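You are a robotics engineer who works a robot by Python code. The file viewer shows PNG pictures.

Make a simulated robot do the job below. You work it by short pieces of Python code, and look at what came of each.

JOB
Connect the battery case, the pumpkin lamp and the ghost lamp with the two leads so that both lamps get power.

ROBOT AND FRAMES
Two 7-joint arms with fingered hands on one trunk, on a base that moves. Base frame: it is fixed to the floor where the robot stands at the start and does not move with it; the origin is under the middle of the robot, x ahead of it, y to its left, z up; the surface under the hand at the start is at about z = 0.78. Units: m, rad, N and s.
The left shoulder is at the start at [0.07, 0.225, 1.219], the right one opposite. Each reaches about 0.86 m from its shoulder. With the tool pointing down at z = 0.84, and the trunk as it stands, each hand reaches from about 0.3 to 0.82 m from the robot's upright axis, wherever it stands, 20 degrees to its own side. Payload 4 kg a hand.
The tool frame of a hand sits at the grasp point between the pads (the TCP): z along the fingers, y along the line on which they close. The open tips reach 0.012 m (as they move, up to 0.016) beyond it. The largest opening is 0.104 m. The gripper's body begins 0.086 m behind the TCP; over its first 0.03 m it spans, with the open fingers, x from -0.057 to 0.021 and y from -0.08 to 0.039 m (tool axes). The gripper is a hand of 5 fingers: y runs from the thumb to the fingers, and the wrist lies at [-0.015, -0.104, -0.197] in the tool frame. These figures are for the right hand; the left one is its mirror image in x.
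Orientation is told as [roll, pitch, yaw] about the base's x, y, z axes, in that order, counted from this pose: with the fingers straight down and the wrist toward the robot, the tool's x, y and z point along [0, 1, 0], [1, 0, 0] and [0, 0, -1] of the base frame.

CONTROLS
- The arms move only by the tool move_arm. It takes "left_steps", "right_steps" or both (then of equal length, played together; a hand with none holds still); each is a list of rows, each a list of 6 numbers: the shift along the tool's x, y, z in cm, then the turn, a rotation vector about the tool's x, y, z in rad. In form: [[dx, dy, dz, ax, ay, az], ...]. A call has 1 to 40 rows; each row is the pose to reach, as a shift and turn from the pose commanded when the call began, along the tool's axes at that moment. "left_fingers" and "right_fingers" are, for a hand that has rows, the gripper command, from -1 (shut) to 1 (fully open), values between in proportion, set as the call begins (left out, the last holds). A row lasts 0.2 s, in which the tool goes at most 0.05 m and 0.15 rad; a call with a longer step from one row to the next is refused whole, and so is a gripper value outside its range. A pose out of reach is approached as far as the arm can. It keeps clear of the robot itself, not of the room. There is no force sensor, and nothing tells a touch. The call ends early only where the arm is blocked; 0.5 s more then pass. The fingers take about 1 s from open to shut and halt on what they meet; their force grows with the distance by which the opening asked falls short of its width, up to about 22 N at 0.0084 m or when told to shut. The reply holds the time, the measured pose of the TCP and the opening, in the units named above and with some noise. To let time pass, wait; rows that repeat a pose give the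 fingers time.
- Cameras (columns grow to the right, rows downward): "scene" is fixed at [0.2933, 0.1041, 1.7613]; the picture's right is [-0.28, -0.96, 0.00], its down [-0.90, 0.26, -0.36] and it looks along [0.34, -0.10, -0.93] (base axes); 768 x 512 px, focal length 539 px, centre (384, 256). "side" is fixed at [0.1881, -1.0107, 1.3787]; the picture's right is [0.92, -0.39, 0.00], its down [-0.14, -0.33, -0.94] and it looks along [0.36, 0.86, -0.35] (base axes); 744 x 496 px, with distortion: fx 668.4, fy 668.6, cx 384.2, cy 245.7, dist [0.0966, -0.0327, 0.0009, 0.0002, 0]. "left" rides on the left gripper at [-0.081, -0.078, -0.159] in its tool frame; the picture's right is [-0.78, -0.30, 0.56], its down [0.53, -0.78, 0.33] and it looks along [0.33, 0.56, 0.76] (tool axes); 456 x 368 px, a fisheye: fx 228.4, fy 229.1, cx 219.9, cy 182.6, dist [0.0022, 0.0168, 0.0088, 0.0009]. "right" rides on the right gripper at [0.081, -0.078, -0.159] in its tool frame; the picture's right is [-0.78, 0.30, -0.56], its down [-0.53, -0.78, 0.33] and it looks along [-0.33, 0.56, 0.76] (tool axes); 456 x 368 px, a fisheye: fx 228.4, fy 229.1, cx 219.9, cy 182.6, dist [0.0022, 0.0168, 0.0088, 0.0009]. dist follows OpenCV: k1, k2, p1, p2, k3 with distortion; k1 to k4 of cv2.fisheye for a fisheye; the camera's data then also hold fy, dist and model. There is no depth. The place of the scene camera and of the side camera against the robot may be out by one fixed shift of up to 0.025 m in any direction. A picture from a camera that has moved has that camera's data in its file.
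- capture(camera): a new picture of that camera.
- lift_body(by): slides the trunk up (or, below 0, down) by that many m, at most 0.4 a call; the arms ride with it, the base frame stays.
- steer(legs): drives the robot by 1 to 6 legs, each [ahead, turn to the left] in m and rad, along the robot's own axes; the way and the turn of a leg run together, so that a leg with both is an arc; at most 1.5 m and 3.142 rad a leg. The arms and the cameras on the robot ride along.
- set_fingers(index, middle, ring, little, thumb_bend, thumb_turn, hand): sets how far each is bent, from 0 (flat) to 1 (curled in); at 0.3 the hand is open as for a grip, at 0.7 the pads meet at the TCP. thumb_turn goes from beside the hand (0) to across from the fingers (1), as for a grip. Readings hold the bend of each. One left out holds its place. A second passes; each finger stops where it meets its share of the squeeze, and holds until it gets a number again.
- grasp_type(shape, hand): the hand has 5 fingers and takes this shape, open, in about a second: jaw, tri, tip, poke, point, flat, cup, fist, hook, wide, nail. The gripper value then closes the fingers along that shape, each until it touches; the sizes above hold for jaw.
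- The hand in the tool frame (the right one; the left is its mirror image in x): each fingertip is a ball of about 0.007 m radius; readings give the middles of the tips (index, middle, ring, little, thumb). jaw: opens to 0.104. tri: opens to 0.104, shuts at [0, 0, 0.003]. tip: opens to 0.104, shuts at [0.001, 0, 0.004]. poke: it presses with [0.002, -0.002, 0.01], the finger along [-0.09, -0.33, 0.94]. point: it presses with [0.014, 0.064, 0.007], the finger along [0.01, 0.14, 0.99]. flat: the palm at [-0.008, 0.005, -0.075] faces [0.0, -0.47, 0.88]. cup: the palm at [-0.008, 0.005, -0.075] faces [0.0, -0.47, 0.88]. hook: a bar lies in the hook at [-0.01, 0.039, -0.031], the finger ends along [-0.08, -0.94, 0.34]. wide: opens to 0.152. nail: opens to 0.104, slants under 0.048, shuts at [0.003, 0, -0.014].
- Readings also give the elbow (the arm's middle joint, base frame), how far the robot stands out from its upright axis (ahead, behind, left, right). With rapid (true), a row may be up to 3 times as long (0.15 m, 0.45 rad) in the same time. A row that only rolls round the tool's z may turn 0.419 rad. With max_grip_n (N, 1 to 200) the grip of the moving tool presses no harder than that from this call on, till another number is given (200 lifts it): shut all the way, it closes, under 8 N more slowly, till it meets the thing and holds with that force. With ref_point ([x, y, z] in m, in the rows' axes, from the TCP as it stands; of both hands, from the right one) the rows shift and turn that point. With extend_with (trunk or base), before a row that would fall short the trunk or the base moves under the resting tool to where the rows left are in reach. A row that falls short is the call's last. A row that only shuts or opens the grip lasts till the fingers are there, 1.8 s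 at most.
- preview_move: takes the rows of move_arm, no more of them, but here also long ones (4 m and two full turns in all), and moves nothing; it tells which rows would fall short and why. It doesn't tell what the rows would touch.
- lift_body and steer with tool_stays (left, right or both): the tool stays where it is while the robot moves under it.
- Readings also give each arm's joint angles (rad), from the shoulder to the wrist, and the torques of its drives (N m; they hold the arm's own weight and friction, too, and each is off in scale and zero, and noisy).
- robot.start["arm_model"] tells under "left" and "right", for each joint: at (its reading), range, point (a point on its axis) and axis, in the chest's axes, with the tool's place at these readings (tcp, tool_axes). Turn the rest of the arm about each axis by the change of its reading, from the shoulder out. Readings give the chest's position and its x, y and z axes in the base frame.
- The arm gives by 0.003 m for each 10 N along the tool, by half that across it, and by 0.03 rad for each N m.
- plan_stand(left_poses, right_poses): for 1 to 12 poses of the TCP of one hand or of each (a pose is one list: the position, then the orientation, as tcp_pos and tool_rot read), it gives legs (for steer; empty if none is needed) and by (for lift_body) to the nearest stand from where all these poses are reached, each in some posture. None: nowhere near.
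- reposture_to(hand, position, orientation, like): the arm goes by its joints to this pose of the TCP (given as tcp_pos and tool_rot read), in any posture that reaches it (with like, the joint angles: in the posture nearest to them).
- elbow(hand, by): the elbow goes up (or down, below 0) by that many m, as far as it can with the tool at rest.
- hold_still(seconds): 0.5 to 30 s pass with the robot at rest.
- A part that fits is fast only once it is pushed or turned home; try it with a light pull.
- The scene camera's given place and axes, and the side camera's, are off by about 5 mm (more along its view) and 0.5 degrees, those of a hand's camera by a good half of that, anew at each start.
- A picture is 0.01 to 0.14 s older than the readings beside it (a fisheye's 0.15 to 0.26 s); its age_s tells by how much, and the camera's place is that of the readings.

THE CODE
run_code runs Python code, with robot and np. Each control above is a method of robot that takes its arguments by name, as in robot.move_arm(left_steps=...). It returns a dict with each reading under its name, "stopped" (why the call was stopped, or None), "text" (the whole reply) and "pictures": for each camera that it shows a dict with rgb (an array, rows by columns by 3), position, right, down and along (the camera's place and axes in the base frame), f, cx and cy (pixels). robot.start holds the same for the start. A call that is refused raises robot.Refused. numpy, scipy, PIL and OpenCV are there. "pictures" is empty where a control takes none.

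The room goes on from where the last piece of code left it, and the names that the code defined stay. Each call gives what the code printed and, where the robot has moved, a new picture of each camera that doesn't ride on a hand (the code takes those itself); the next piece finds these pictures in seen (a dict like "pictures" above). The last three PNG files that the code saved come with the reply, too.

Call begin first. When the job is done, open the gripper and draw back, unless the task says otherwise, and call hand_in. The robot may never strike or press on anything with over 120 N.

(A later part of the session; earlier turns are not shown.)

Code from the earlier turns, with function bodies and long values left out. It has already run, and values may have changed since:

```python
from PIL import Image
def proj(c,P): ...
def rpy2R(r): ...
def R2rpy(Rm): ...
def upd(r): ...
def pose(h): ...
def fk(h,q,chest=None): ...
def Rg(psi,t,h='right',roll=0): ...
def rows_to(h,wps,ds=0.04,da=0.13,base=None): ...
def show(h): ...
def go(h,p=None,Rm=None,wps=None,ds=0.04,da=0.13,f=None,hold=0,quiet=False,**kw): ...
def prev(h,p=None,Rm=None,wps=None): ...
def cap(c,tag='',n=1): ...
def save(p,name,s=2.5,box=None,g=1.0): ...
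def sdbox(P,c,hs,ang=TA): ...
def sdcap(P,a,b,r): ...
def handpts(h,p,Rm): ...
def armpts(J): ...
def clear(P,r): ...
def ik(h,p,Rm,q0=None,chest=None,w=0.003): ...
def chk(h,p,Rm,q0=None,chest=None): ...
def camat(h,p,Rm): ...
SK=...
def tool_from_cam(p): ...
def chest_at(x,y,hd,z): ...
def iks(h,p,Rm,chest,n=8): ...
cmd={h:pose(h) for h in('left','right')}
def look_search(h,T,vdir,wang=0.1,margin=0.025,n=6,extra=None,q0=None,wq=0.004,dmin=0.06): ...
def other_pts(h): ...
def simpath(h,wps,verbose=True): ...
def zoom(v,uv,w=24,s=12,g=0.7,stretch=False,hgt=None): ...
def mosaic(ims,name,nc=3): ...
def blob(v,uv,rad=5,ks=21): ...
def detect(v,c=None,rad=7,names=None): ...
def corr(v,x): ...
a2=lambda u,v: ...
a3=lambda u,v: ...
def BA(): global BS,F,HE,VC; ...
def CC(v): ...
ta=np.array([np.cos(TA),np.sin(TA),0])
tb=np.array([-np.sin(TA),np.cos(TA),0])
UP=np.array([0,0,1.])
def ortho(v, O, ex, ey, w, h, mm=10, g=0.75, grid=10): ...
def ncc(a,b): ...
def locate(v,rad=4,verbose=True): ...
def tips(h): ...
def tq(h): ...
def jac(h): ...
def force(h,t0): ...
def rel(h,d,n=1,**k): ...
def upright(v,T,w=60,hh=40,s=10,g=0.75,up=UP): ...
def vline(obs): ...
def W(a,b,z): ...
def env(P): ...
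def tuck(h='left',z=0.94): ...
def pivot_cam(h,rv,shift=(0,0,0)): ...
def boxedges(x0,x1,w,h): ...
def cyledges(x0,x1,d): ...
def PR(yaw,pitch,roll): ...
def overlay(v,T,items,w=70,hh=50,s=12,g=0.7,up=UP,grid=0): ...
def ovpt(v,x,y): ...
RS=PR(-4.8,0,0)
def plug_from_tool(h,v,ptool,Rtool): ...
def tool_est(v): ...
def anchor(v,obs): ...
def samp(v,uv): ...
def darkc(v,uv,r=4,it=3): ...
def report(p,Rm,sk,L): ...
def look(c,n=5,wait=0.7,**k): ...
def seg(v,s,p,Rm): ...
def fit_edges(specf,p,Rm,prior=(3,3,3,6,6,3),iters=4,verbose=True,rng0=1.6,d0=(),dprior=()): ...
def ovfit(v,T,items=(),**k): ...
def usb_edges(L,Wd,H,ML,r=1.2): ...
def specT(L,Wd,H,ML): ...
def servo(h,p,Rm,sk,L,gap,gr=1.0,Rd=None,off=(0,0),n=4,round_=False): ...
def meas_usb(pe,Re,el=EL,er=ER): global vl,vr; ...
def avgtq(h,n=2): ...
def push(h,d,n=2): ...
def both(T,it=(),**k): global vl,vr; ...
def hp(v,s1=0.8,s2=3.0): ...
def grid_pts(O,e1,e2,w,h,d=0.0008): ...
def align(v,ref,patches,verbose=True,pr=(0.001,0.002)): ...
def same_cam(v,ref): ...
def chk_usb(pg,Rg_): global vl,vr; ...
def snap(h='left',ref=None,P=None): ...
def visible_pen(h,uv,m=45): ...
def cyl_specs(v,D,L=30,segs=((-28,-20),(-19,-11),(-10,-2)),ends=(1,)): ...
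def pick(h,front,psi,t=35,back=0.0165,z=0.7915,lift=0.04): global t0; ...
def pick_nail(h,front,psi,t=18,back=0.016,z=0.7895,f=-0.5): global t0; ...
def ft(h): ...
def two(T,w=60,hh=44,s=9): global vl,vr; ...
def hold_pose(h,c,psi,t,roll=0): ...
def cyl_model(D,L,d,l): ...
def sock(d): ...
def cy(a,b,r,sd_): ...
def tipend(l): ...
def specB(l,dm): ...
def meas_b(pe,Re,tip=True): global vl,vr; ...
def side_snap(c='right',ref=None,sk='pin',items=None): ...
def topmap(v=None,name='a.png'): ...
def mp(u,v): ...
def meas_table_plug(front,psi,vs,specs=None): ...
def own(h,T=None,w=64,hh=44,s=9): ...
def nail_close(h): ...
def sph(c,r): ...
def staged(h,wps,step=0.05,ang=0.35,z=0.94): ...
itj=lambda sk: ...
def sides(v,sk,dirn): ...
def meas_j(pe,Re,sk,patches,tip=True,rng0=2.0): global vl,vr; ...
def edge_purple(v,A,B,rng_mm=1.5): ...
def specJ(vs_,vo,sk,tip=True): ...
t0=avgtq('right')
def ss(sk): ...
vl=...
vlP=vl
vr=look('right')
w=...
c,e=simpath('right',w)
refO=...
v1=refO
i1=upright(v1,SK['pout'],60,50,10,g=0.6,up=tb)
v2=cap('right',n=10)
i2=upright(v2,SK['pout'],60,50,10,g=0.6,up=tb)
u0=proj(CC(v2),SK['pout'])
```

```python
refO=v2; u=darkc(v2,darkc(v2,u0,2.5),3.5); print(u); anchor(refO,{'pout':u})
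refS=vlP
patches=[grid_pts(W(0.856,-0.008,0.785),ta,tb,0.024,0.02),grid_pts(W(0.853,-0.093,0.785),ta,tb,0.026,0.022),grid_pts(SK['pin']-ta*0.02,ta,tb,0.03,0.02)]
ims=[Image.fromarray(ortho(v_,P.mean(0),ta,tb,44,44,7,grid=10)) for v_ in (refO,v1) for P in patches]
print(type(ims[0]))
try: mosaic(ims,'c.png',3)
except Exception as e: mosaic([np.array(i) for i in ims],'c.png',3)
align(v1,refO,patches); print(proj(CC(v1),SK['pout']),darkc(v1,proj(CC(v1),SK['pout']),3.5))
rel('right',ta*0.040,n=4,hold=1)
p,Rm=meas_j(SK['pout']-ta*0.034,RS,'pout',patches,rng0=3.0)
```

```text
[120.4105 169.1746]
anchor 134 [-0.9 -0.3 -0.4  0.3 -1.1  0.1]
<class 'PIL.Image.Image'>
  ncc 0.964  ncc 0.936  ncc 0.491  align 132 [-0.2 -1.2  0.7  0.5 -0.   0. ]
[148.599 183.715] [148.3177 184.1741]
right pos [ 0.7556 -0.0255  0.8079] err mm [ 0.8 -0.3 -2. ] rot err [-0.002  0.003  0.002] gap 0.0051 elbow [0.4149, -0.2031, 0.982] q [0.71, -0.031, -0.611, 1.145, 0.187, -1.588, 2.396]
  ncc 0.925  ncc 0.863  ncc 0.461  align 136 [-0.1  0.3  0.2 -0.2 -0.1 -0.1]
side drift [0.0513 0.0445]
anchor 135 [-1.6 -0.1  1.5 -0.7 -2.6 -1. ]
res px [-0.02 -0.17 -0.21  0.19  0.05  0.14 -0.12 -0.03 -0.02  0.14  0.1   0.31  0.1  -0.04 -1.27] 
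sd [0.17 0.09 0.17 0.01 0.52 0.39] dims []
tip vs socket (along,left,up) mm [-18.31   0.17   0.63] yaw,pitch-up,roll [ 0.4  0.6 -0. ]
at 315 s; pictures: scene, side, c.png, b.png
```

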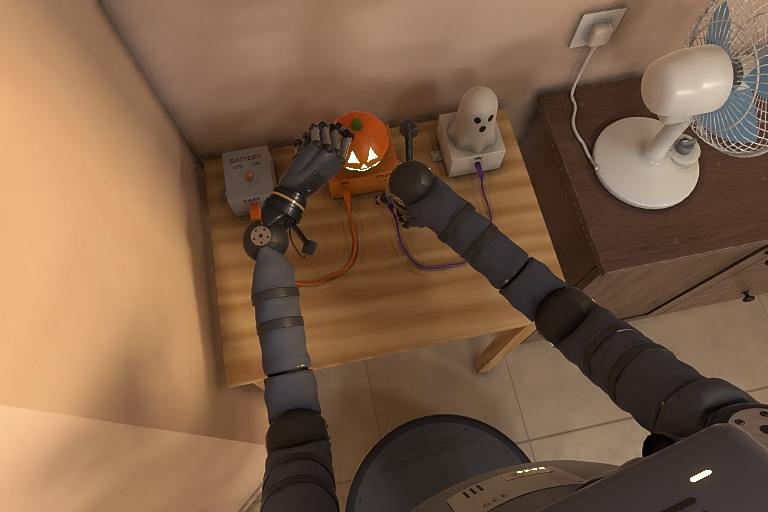

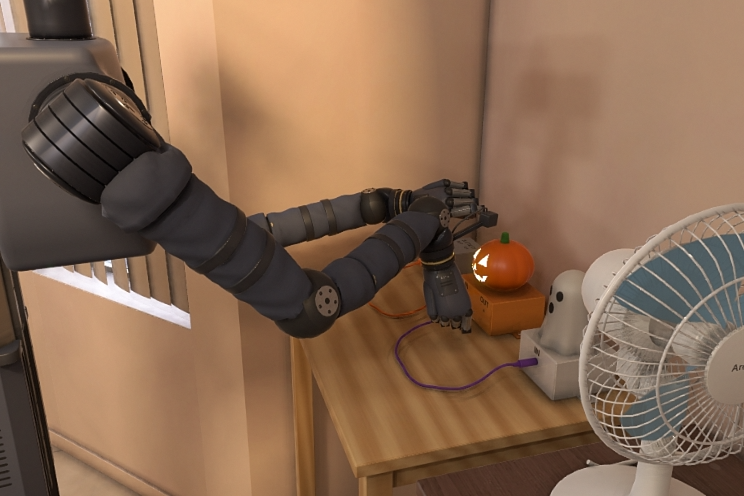

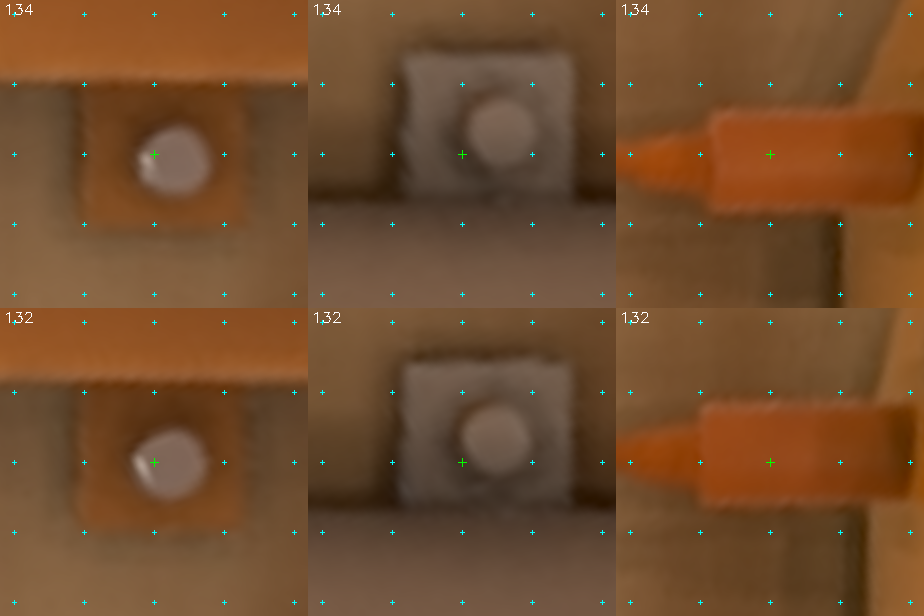

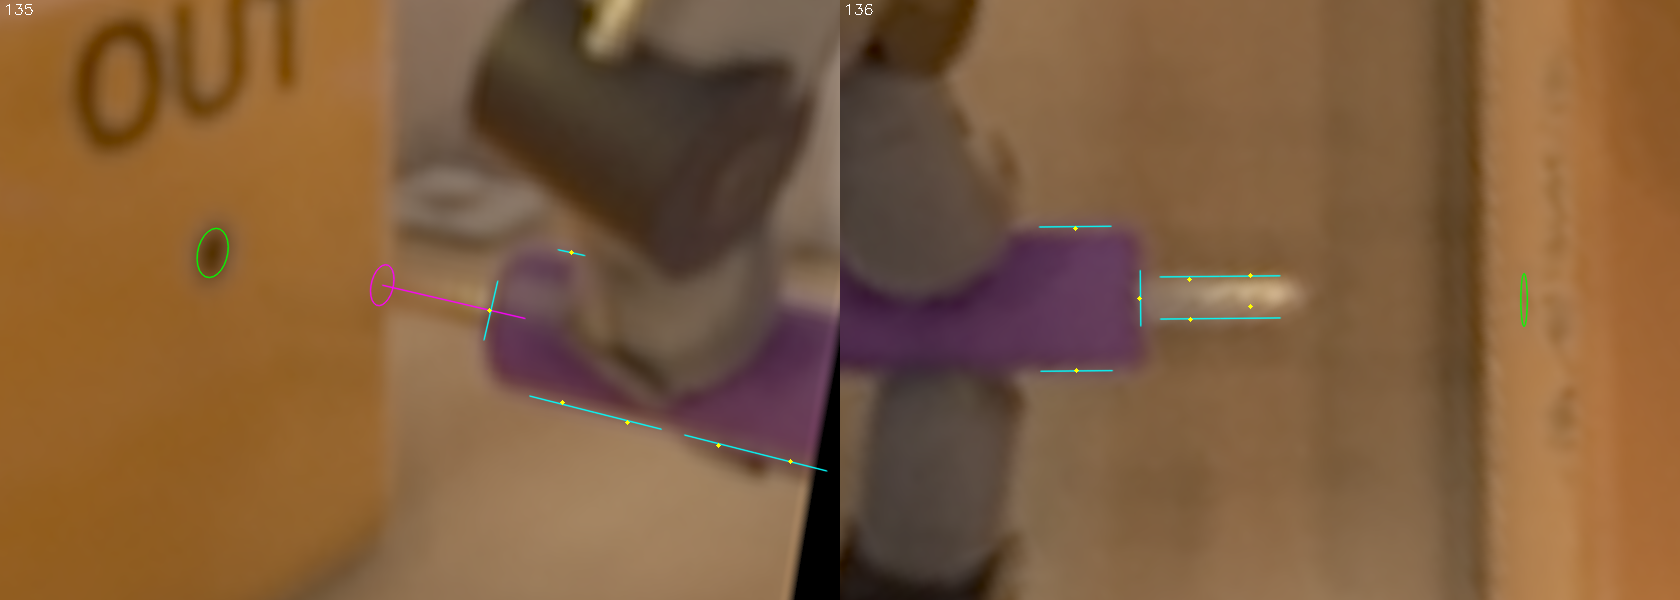

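```python
patches[2]=grid_pts(SK['pin']-ta*0.031,ta,tb,0.02,0.018)
align(v1,refO,patches); print(proj(CC(v1),SK['pout']),darkc(v1,proj(CC(v1),SK['pout']),3.5))
align(vr,refO,patches); p,Rm=fit_edges(specJ(vl,vr,'pout',True),p,Rm,prior=(3,3,3,0.01,4,4),rng0=2); report(p,Rm,'pout',0.014)
pe,Re=servo('right',p,Rm,'pout',0.014,0.0045,gr=0.7,round_=True)
p,Rm=meas_j(pe,Re,'pout',patches)
save(vr,'a.png')
```

```text
ncc 0.967  ncc 0.946  ncc 0.825  align 132 [-0.4 -1.5  1.1  0.1 -0.1 -0.1]
[148.7313 184.0739] [148.5113 184.331 ]
  ncc 0.926  ncc 0.886  ncc 0.64  align 136 [-0.   0.4  0.3 -0.   0.  -0.2]
res px [-0.02 -0.17 -0.22  0.19  0.05  0.13 -0.2  -0.02 -0.02  0.15  0.19  0.32  0.1  -0.04 -1.27] 
sd [0.21 0.09 0.17 0.01 0.51 0.39] dims []
tip vs socket (along,left,up) mm [-18.39   0.2    0.64] yaw,pitch-up,roll [ 0.4  0.6 -0. ]
right pos [ 0.7679 -0.0258  0.8087] err mm [-0.7  0.6 -0.8] rot err [-0.002 -0.003 -0.001] gap 0.0051 elbow [0.4301, -0.2057, 0.9926] q [0.764, -0.023, -0.653, 1.066, 0.239, -1.546, 2.417]
  ncc 0.949  ncc 0.942  ncc 0.629  align 138 [ 0.2 -0.2  0.   0.2  0.   0.2]
side drift [-0.0296 -0.1639]
anchor 137 [-1.5  0.   1.5 -0.9 -2.6 -0.9]
res px [-0.04 -0.02 -0.48 -0.03  1.03  0.08 -0.16 -0.04  0.14  0.37  0.15  0.09 -1.2   0.46 -1.1 ] 
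sd [0.2  0.16 0.24 0.01 0.65 0.52] dims []
tip vs socket (along,left,up) mm [-5.48  1.4   0.52] yaw,pitch-up,roll [ 1.7  2.  -0. ]
at 317 s; pictures: scene, side, b.png, a.png
```

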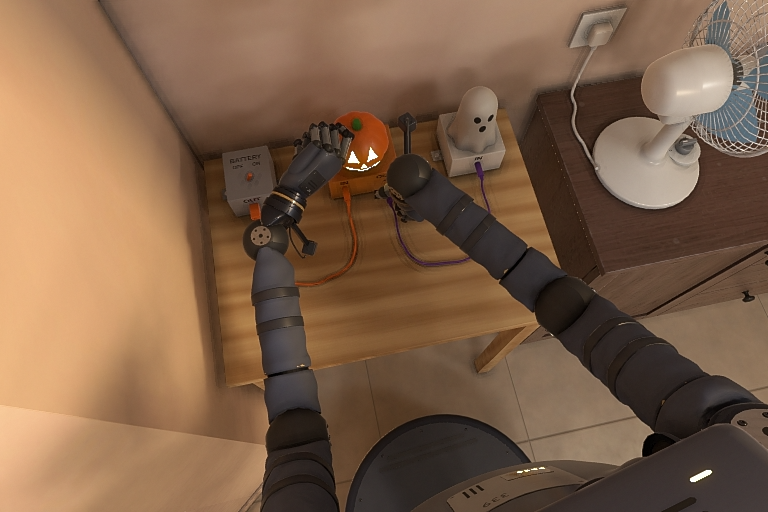

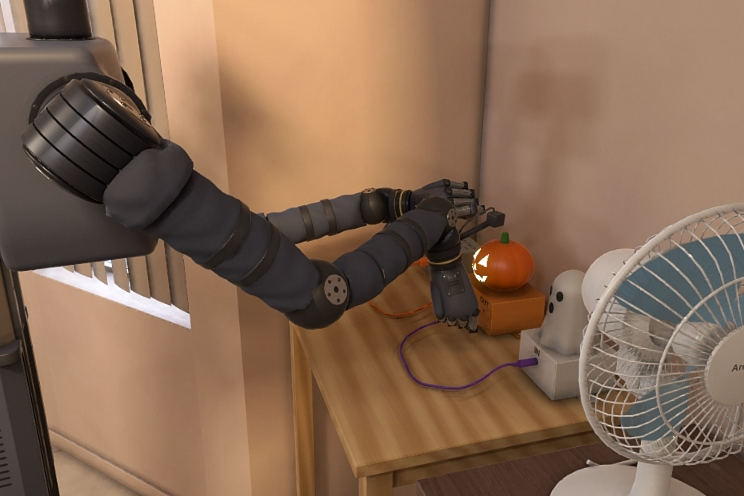

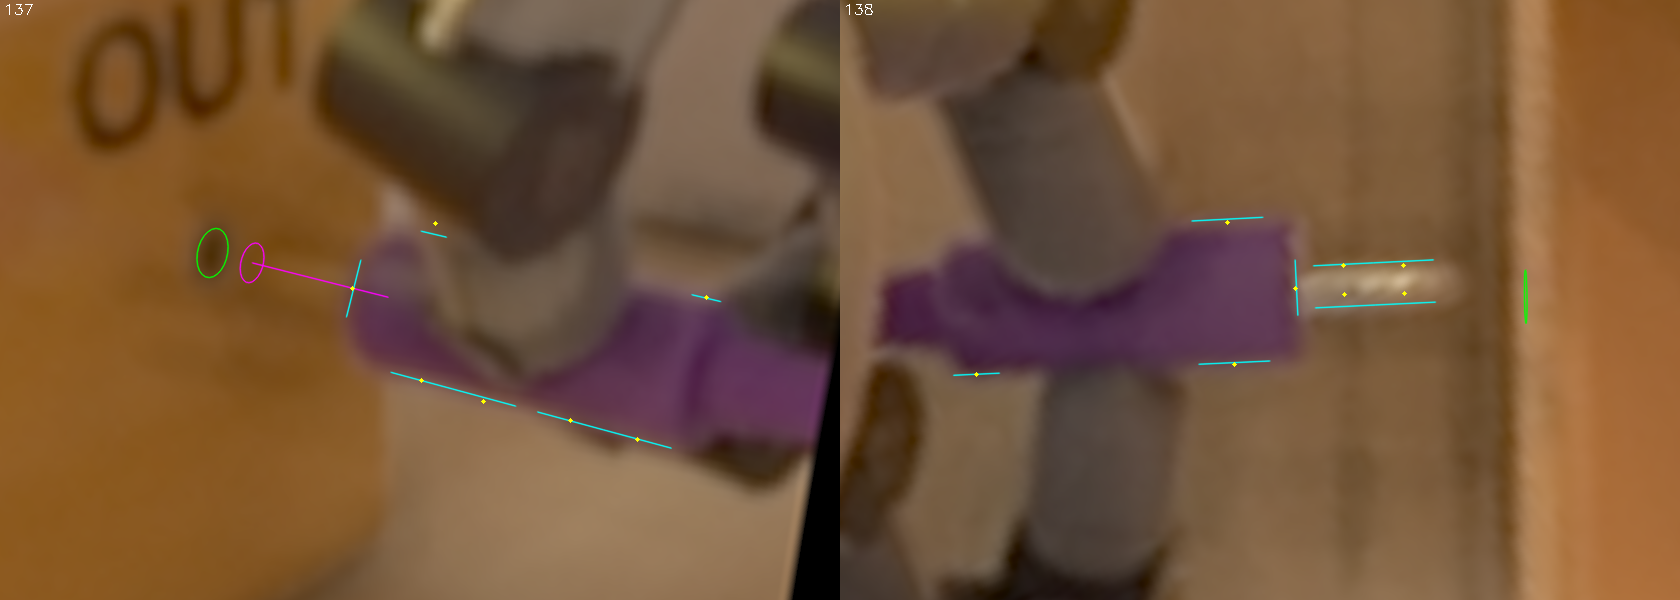

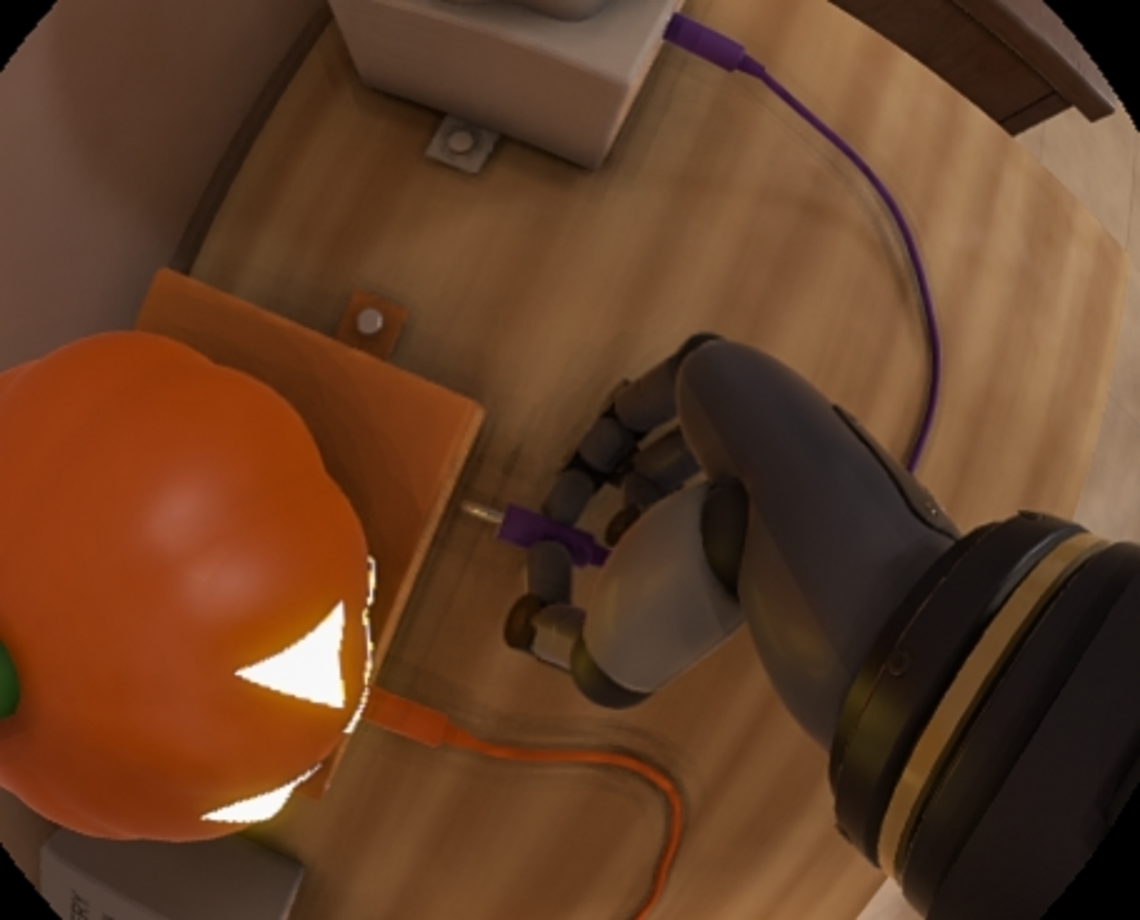

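```python
p_=p-tb*0.0002-UP*0.0002
pe,Re=servo('right',p_,Rm,'pout',0.014,0.0035,gr=0.65,round_=True,n=3)
p,Rm=meas_j(pe,Re,'pout',patches,tip=False)
```

```text
right pos [ 0.7701 -0.0272  0.8096] err mm [-0.3  0.  -0.2] rot err [ 0.004 -0.004  0.   ] gap 0.0051 elbow [0.4305, -0.2031, 0.9964] q [0.782, -0.033, -0.637, 1.035, 0.248, -1.557, 2.419]
  ncc 0.912  ncc 0.909  ncc 0.401  align 140 [-0.8 -0.7  0.2  0.  -0.1 -0.3]
side drift [ 0.1483 -0.1836]
res px [-0.1   0.07 -0.09  0.4  -0.69  0.01 -0.47  0.03 -0.05  0.17  0.31] 
sd [0.35 0.19 0.31 0.01 0.81 0.64] dims []
tip vs socket (along,left,up) mm [-3.27 -0.25  0.12] yaw,pitch-up,roll [ 0.4 -0.4 -0. ]
at 319 s; pictures: scene, side, b.png
```

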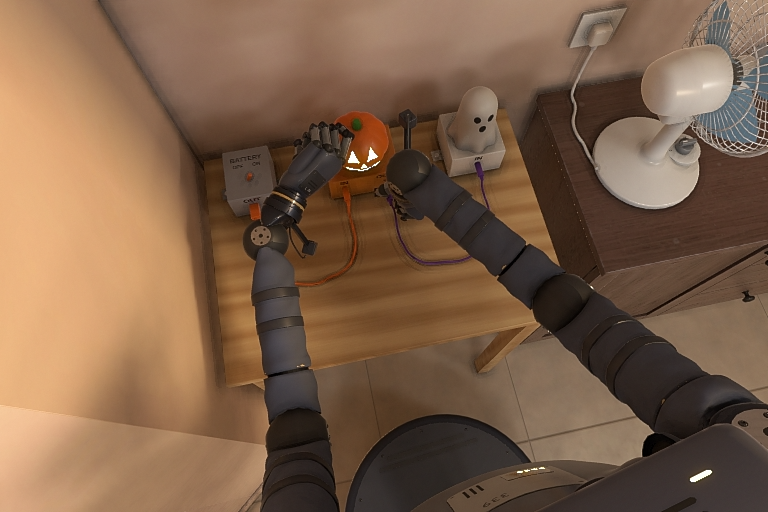

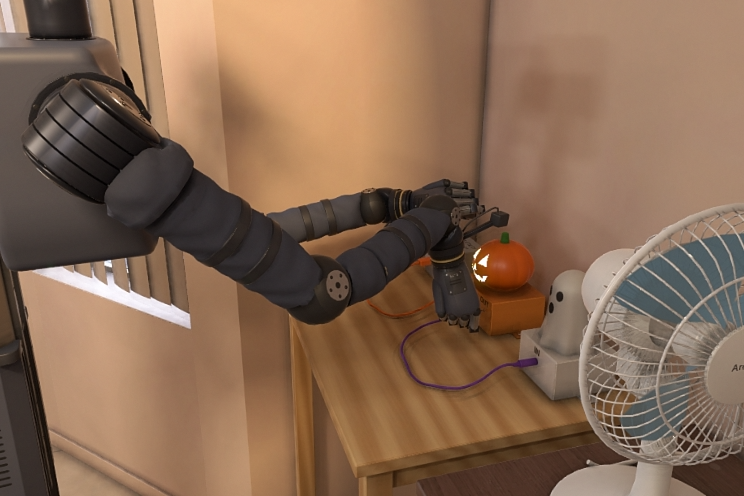

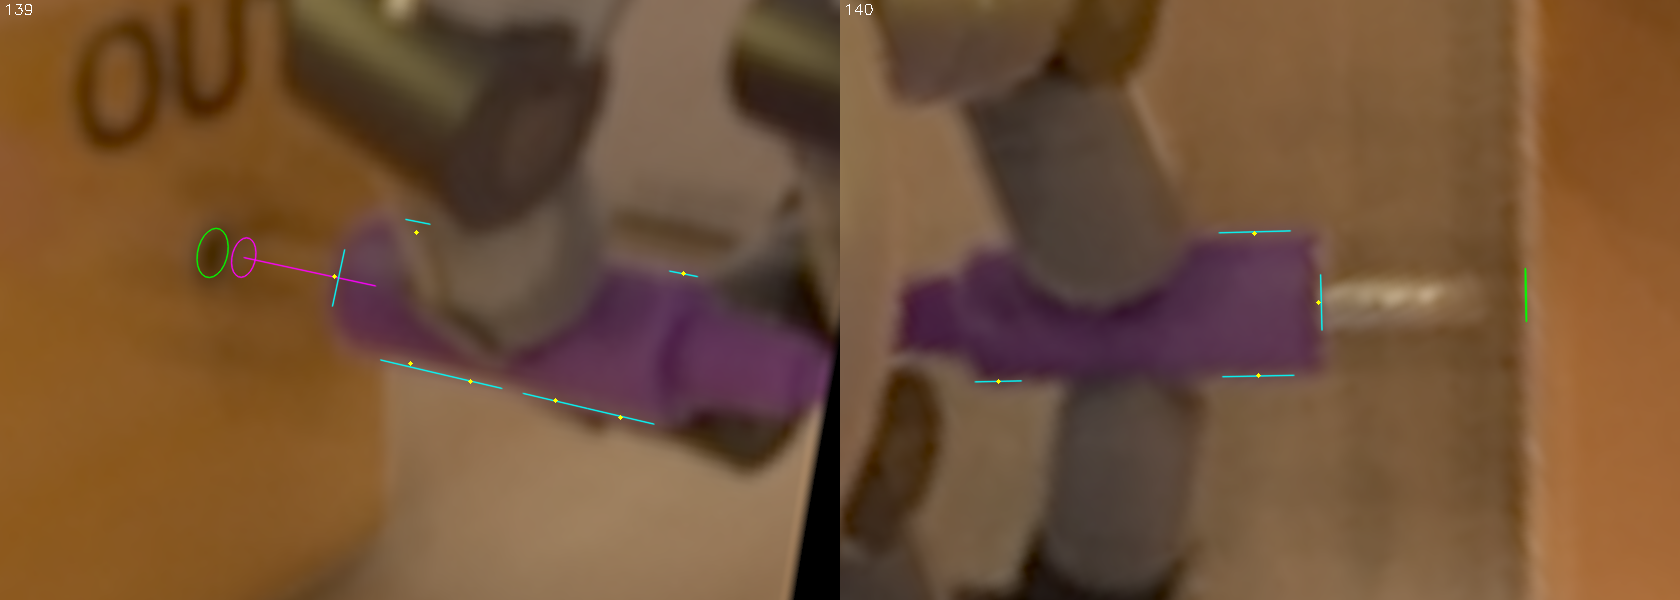

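```python
t0=avgtq('right'); pz=pose('right')[0]; cz=cmd['right'][0].copy()
ims=[ss('pout')]
push('right',ta*0.003+tb*0.0001)
for i in range(3):
    push('right',0.002); ims.append(ss('pout'))
    if (RS.T@force('right',t0))[0]<-6: break
mosaic(ims,'a.png',2)
```

```text
cmd [3.  0.1 0. ] meas [ 3.1 -1.3  0.3] F [-0.1 -0.2 -0. ] tips [0.0039, 0.0079, -0.0132] [0.0021, -0.0125, -0.0148]
cmd [5.  0.1 0. ] meas [ 5.3 -0.5  0.1] F [ 0.6  0.1 -0.5] tips [0.0039, 0.0079, -0.0132] [0.0021, -0.0125, -0.0148]
cmd [7.  0.1 0. ] meas [ 7.4 -0.9  0.2] F [-1.   0.3 -0.6] tips [0.0039, 0.0079, -0.0132] [0.0017, -0.0132, -0.0148]
cmd [9.  0.1 0. ] meas [ 9.  -1.2  0.3] F [-2.4  0.4 -0.1] tips [0.0039, 0.0079, -0.0132] [0.0026, -0.0132, -0.0157]
at 325 s; pictures: scene, side, a.png
```

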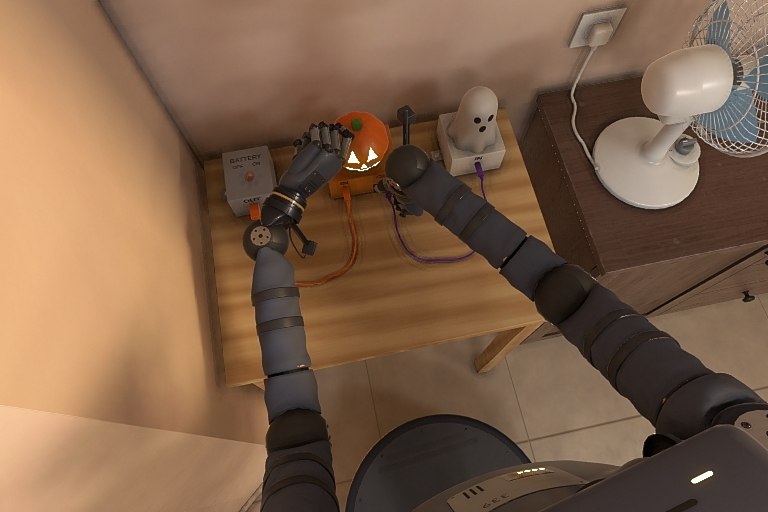

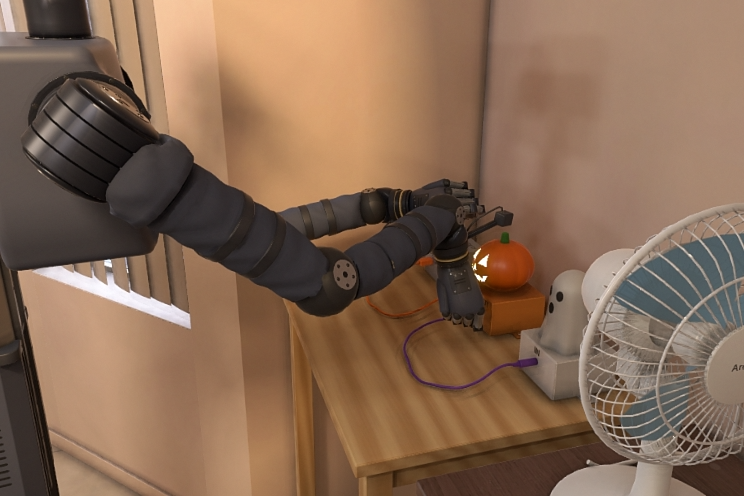

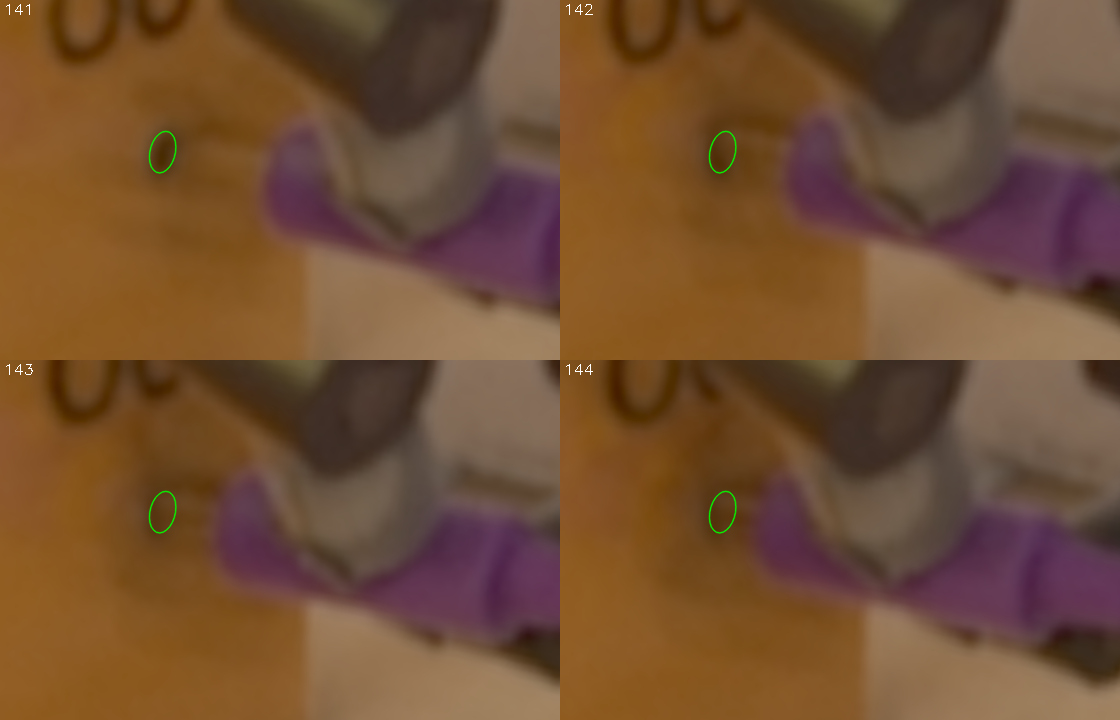

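```python
ims=[]
for i in range(8):
    push('right',0.002)
    F_=(RS.T@force('right',t0))[0]
    if i%2==1 or F_<-12: ims.append(ss('pout'))
    if F_<-12: break
mosaic(ims,'a.png',2)
vr=cap('right',n=4); VC[vr['id']]=np.zeros(6); save(vr,'b.png')
```

```text
cmd [11.   0.1  0. ] meas [10.3  0.4  1.1] F [-2.1  0.9 -1.2] tips [0.0039, 0.0077, -0.0133] [0.0026, -0.0132, -0.0157]
cmd [13.   0.1  0. ] meas [12.3  0.4 -1.2] F [-3.7  0.7 -1.2] tips [0.004, 0.0079, -0.0123] [0.0026, -0.0132, -0.0157]
cmd [15.   0.1  0. ] meas [12.2  1.3 -0.6] F [-5.7  1.1 -2.1] tips [0.0047, 0.0077, -0.0129] [0.0026, -0.0132, -0.0157]
cmd [17.   0.1  0. ] meas [14.2  0.3 -1.7] F [-8.5  0.4 -1.1] tips [0.0047, 0.0077, -0.0129] [0.0026, -0.0132, -0.0157]
cmd [19.   0.1  0. ] meas [14.9 -0.1  0.9] F [-9.9  0.2 -2.1] tips [0.0047, 0.0077, -0.0129] [0.0016, -0.0134, -0.0147]
cmd [21.   0.1  0. ] meas [16.7  0.2 -0.3] F [-8.7  0.8 -1.6] tips [0.0047, 0.0077, -0.0129] [0.0016, -0.0134, -0.0147]
cmd [23.   0.1  0. ] meas [18.5  0.1  0.2] F [-9.   1.6 -3.7] tips [0.0047, 0.0077, -0.0129] [0.0016, -0.0134, -0.0147]
cmd [25.   0.1  0. ] meas [19.   0.2  0.1] F [-14.5   0.3  -2. ] tips [0.0047, 0.0077, -0.0129] [0.0016, -0.0134, -0.0147]
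at 333 s; pictures: scene, side, a.png, b.png
```

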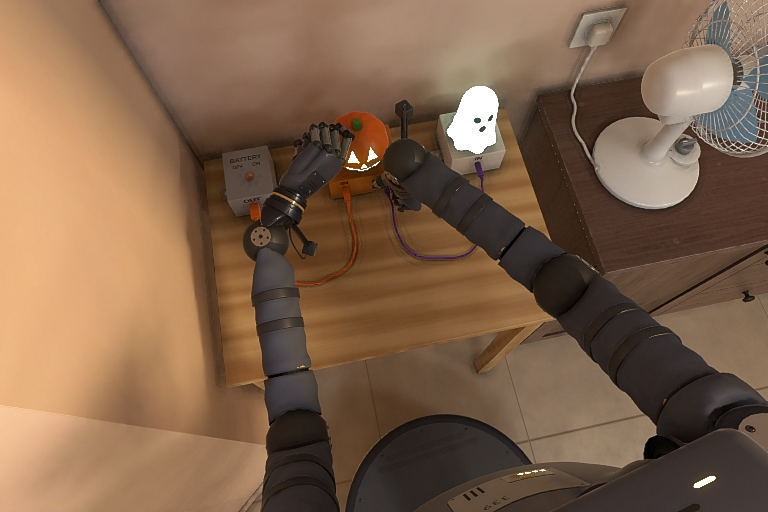

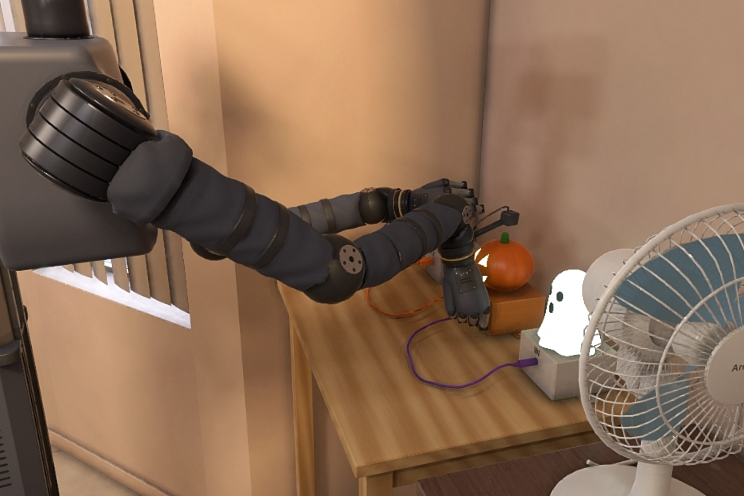

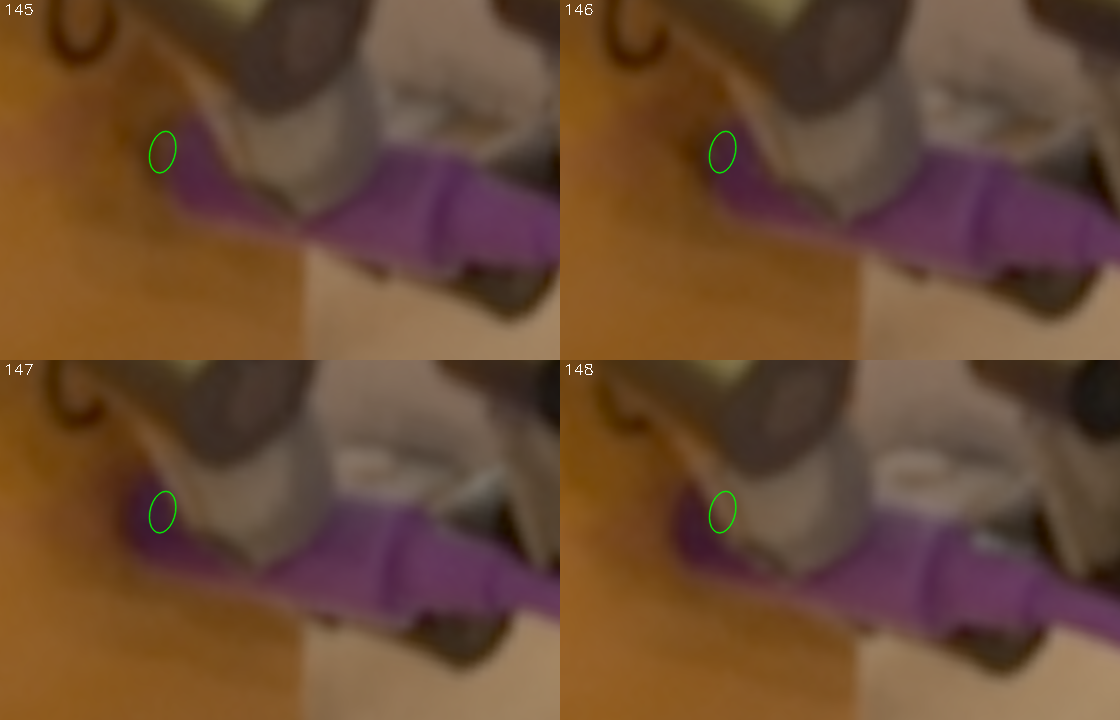

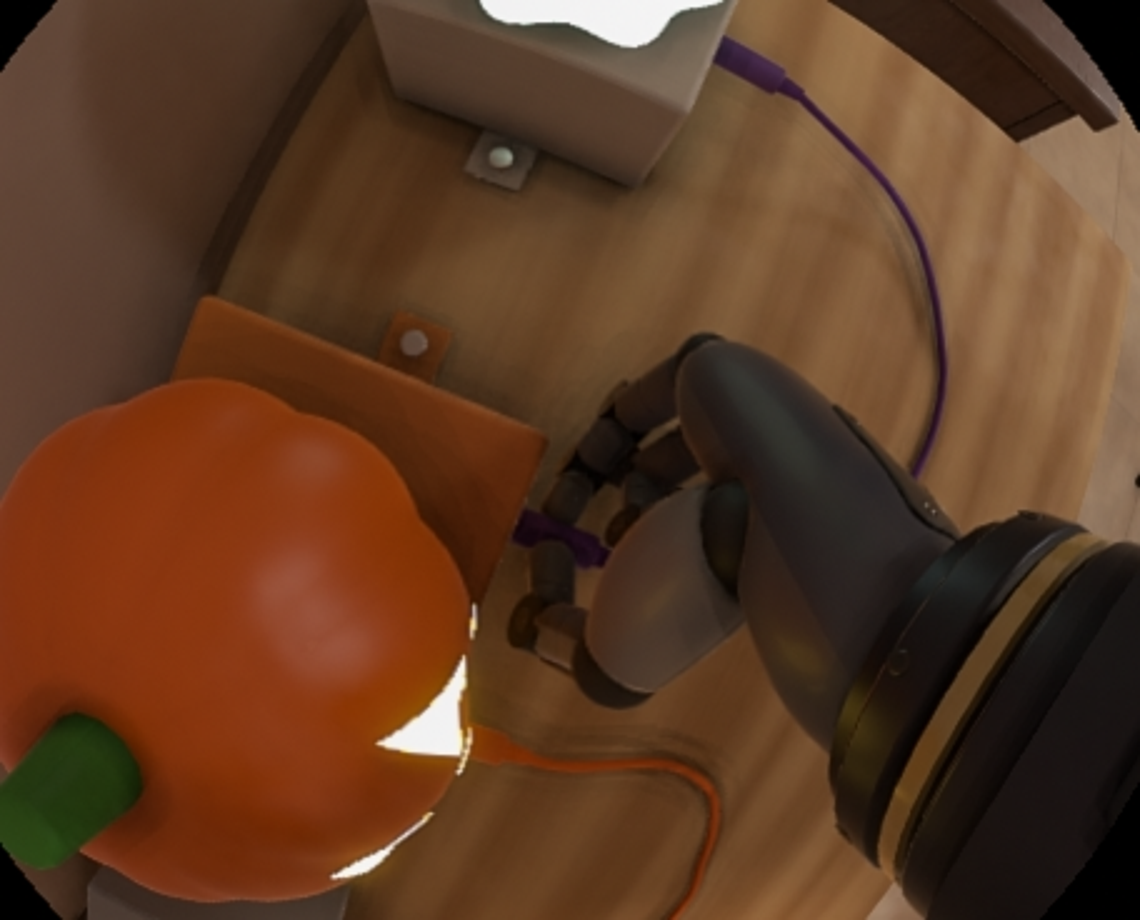

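```python
ims=[]
push('right',-0.004); ims.append(ss('pout'))
for i in range(6):
    push('right',-0.001)
    if (RS.T@force('right',t0))[0]>2.5: break
ims.append(ss('pout'))
for i in range(7):
    push('right',0.0015)
    if (RS.T@force('right',t0))[0]<-10.5: break
ims.append(ss('pout'))
for i in range(6):
    push('right',-0.0013)
    if (RS.T@force('right',t0))[0]>-2: break
ims.append(ss('pout')); mosaic(ims,'a.png',2)
```

```text
cmd [21.   0.1  0. ] meas [18.   0.2  0.1] F [-6.7  1.  -3.1] tips [0.0047, 0.0077, -0.0129] [0.0034, -0.0124, -0.0151]
cmd [20.   0.1  0. ] meas [17.8  1.1  0.7] F [-6.   1.  -2.5] tips [0.0047, 0.0077, -0.0129] [0.0034, -0.0124, -0.0151]
cmd [19.   0.1  0. ] meas [17.4  1.   0.8] F [-3.6  2.1 -3. ] tips [0.0047, 0.0077, -0.0129] [0.0034, -0.0124, -0.0151]
cmd [18.   0.1  0. ] meas [18.7  0.7 -0.7] F [-1.8  2.3 -2.3] tips [0.0047, 0.0077, -0.0129] [0.0034, -0.0131, -0.0153]
cmd [17.   0.1  0. ] meas [18.3  0.7 -0.5] F [ 0.9  2.2 -2.7] tips [0.0047, 0.0077, -0.0129] [0.0034, -0.0131, -0.0153]
cmd [16.   0.1  0. ] meas [18.2  0.7 -0.5] F [ 1.2  1.9 -1.6] tips [0.0047, 0.0077, -0.0129] [0.0034, -0.0131, -0.0153]
cmd [15.   0.1  0. ] meas [16.3  0.4 -0.2] F [ 2.7  1.9 -0.2] tips [0.0042, 0.0072, -0.0133] [0.0052, -0.0126, -0.0145]
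cmd [16.5  0.1  0. ] meas [16.2  0.5 -0.1] F [ 1.   2.5 -1.7] tips [0.0042, 0.0072, -0.0133] [0.0052, -0.0126, -0.0145]
cmd [18.   0.1  0. ] meas [17.5  0.5 -1.4] F [-1.9  1.8 -2. ] tips [0.0042, 0.0072, -0.0133] [0.0034, -0.0133, -0.0153]
cmd [19.5  0.1  0. ] meas [17.9  0.4 -1.2] F [-4.6  1.3 -2.8] tips [0.0041, 0.0073, -0.012] [0.0034, -0.0133, -0.0153]
cmd [21.   0.1  0. ] meas [18.  1.  0.] F [-7.4  1.1 -2.5] tips [0.0041, 0.0073, -0.012] [0.0033, -0.0131, -0.0156]
cmd [22.5  0.1  0. ] meas [18.1  1.1  0. ] F [-7.9  0.4 -3. ] tips [0.0041, 0.0073, -0.012] [0.0033, -0.0131, -0.0156]
cmd [24.   0.1  0. ] meas [18.5 -0.2 -0.1] F [-11.5   1.1  -2.3] tips [0.0041, 0.0073, -0.012] [0.0033, -0.0131, -0.0156]
cmd [22.7  0.1  0. ] meas [18.5 -0.1 -0.1] F [-10.9   0.3  -2.4] tips [0.0041, 0.0073, -0.012] [0.0033, -0.0131, -0.0156]
cmd [21.4  0.1  0. ] meas [18.2 -0.1 -0.1] F [-5.9  1.  -3. ] tips [0.0041, 0.0073, -0.012] [0.0033, -0.0131, -0.0156]
cmd [20.1  0.1  0. ] meas [17.4  1.   0.4] F [-4.2  1.  -2.2] tips [0.0041, 0.0073, -0.012] [0.0033, -0.0131, -0.0156]
cmd [18.8  0.1  0. ] meas [17.1  1.   0.4] F [-1.8  1.2 -2.8] tips [0.0041, 0.0073, -0.012] [0.0042, -0.013, -0.0147]
at 347 s; pictures: scene, side, a.png
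```

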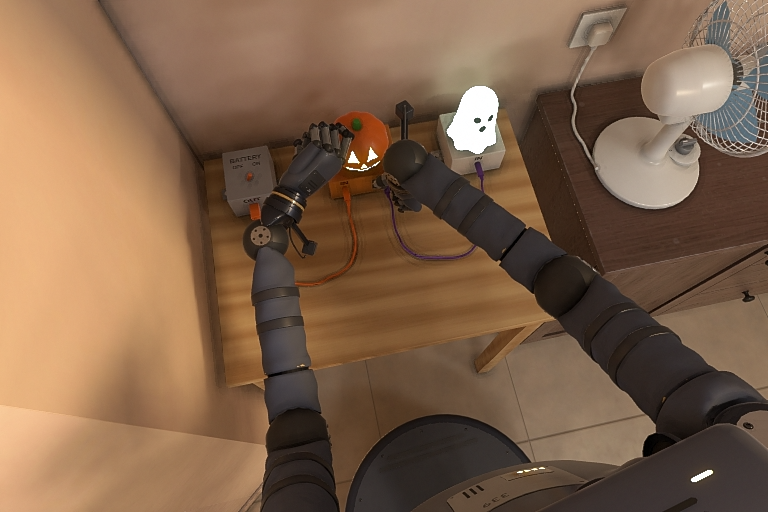

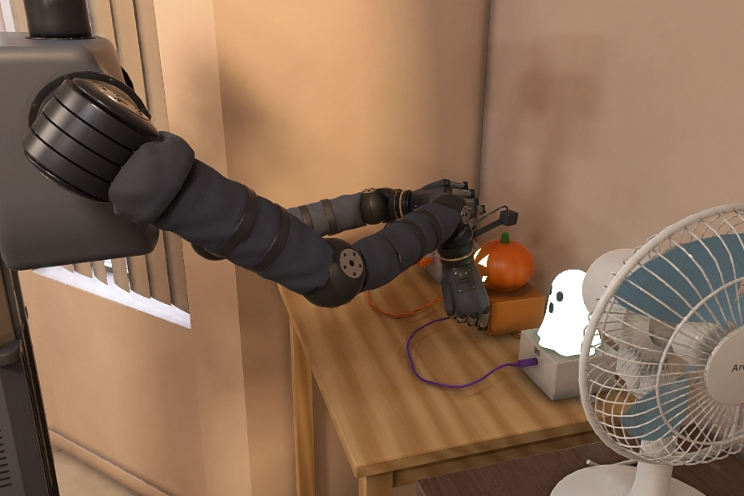

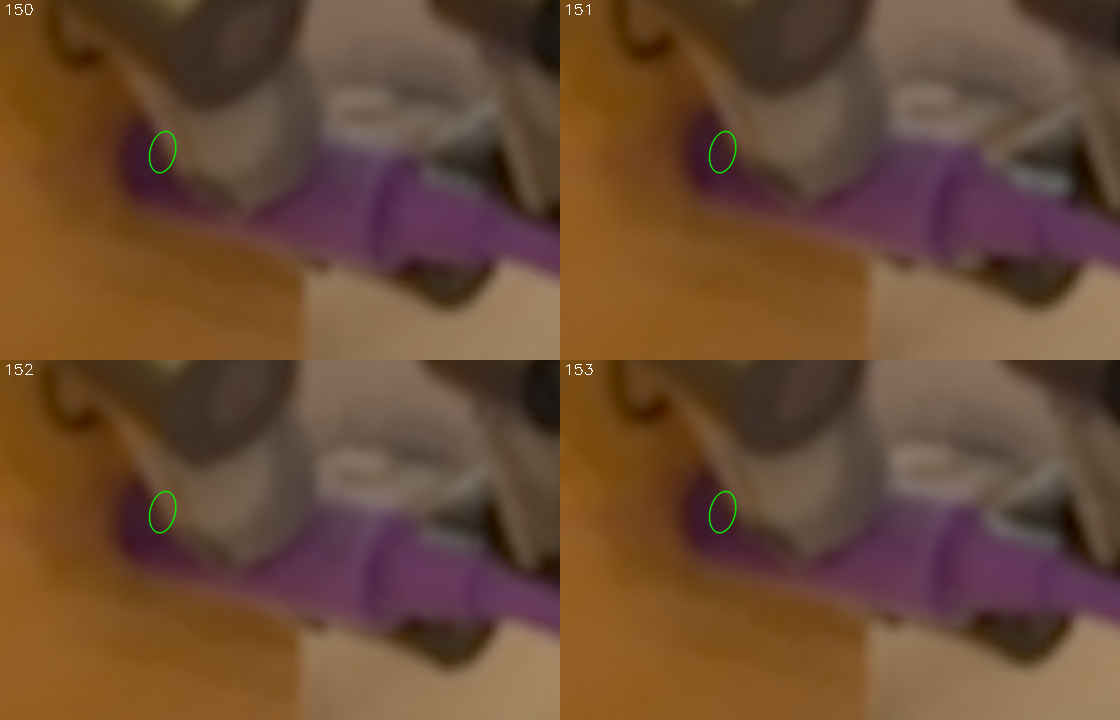

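```python
go('right',cmd['right'][0]-ta*0.0006,f=-0.45,hold=3); ft('right')
ims=[ss('pout')]
p0,R0=cmd['right']
w=[(p0-R0[:,2]*0.032,R0),(p0-R0[:,2]*0.032-ta*0.03+UP*0.025,R0)]
c,e=simpath('right',w)
go('right',*w[0],ds=0.008,hold=1); ft('right'); ims.append(ss('pout'))
go('right',*w[1],ds=0.012,hold=1); ims.append(ss('pout')); mosaic(ims,'a.png',2)
upd(robot.hold_still(seconds=0.6)); vr=cap('right',n=5); VC[vr['id']]=np.zeros(6); save(vr,'b.png')
```

```text
right pos [ 0.7872 -0.0277  0.8104] err mm [-1.3  0.9  0.6] rot err [-0.001 -0.001  0.   ] gap 0.0286 elbow [0.4519, -0.2069, 1.021] q [0.878, -0.016, -0.75, 0.915, 0.372, -1.487, 2.452]
tips [0.0025, 0.0218, -0.0145] [0.0026, -0.0213, -0.0151] gap 0.0286 F [-0.2  0.3 -0.2]
right 4 rows ik 0.0 hand (0.0131, 'pbox', 11, 'row', 0) arm (0.1003, 'pump', 10, 'row', 0) other (0.05, 'row', 0) q [ 0.81  0.09 -0.73  1.28  0.39 -1.72  2.51] elb [ 0.44 -0.24  1.  ]
right pos [ 0.7758 -0.0455  0.8346] err mm [-1.7 -0.1 -0.1] rot err [ 0.737  0.238 -1.714] gap 0.0286 elbow [0.4504, -0.2355, 1.0124] q [0.857, 0.065, -0.757, 1.089, 0.414, -1.59, 2.477]
tips [0.0025, 0.0218, -0.0145] [0.0026, -0.0213, -0.0151] gap 0.0286 F [ 0.2  0.8 -1. ]
right pos [ 0.7462 -0.043   0.8607] err mm [-1.4 -0.1  1. ] rot err [ 0.737  0.238 -1.714] gap 0.0286 elbow [0.4366, -0.2473, 1.0028] q [0.808, 0.105, -0.747, 1.295, 0.412, -1.724, 2.529]
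at 354 s; pictures: scene, side, a.png, b.png
```

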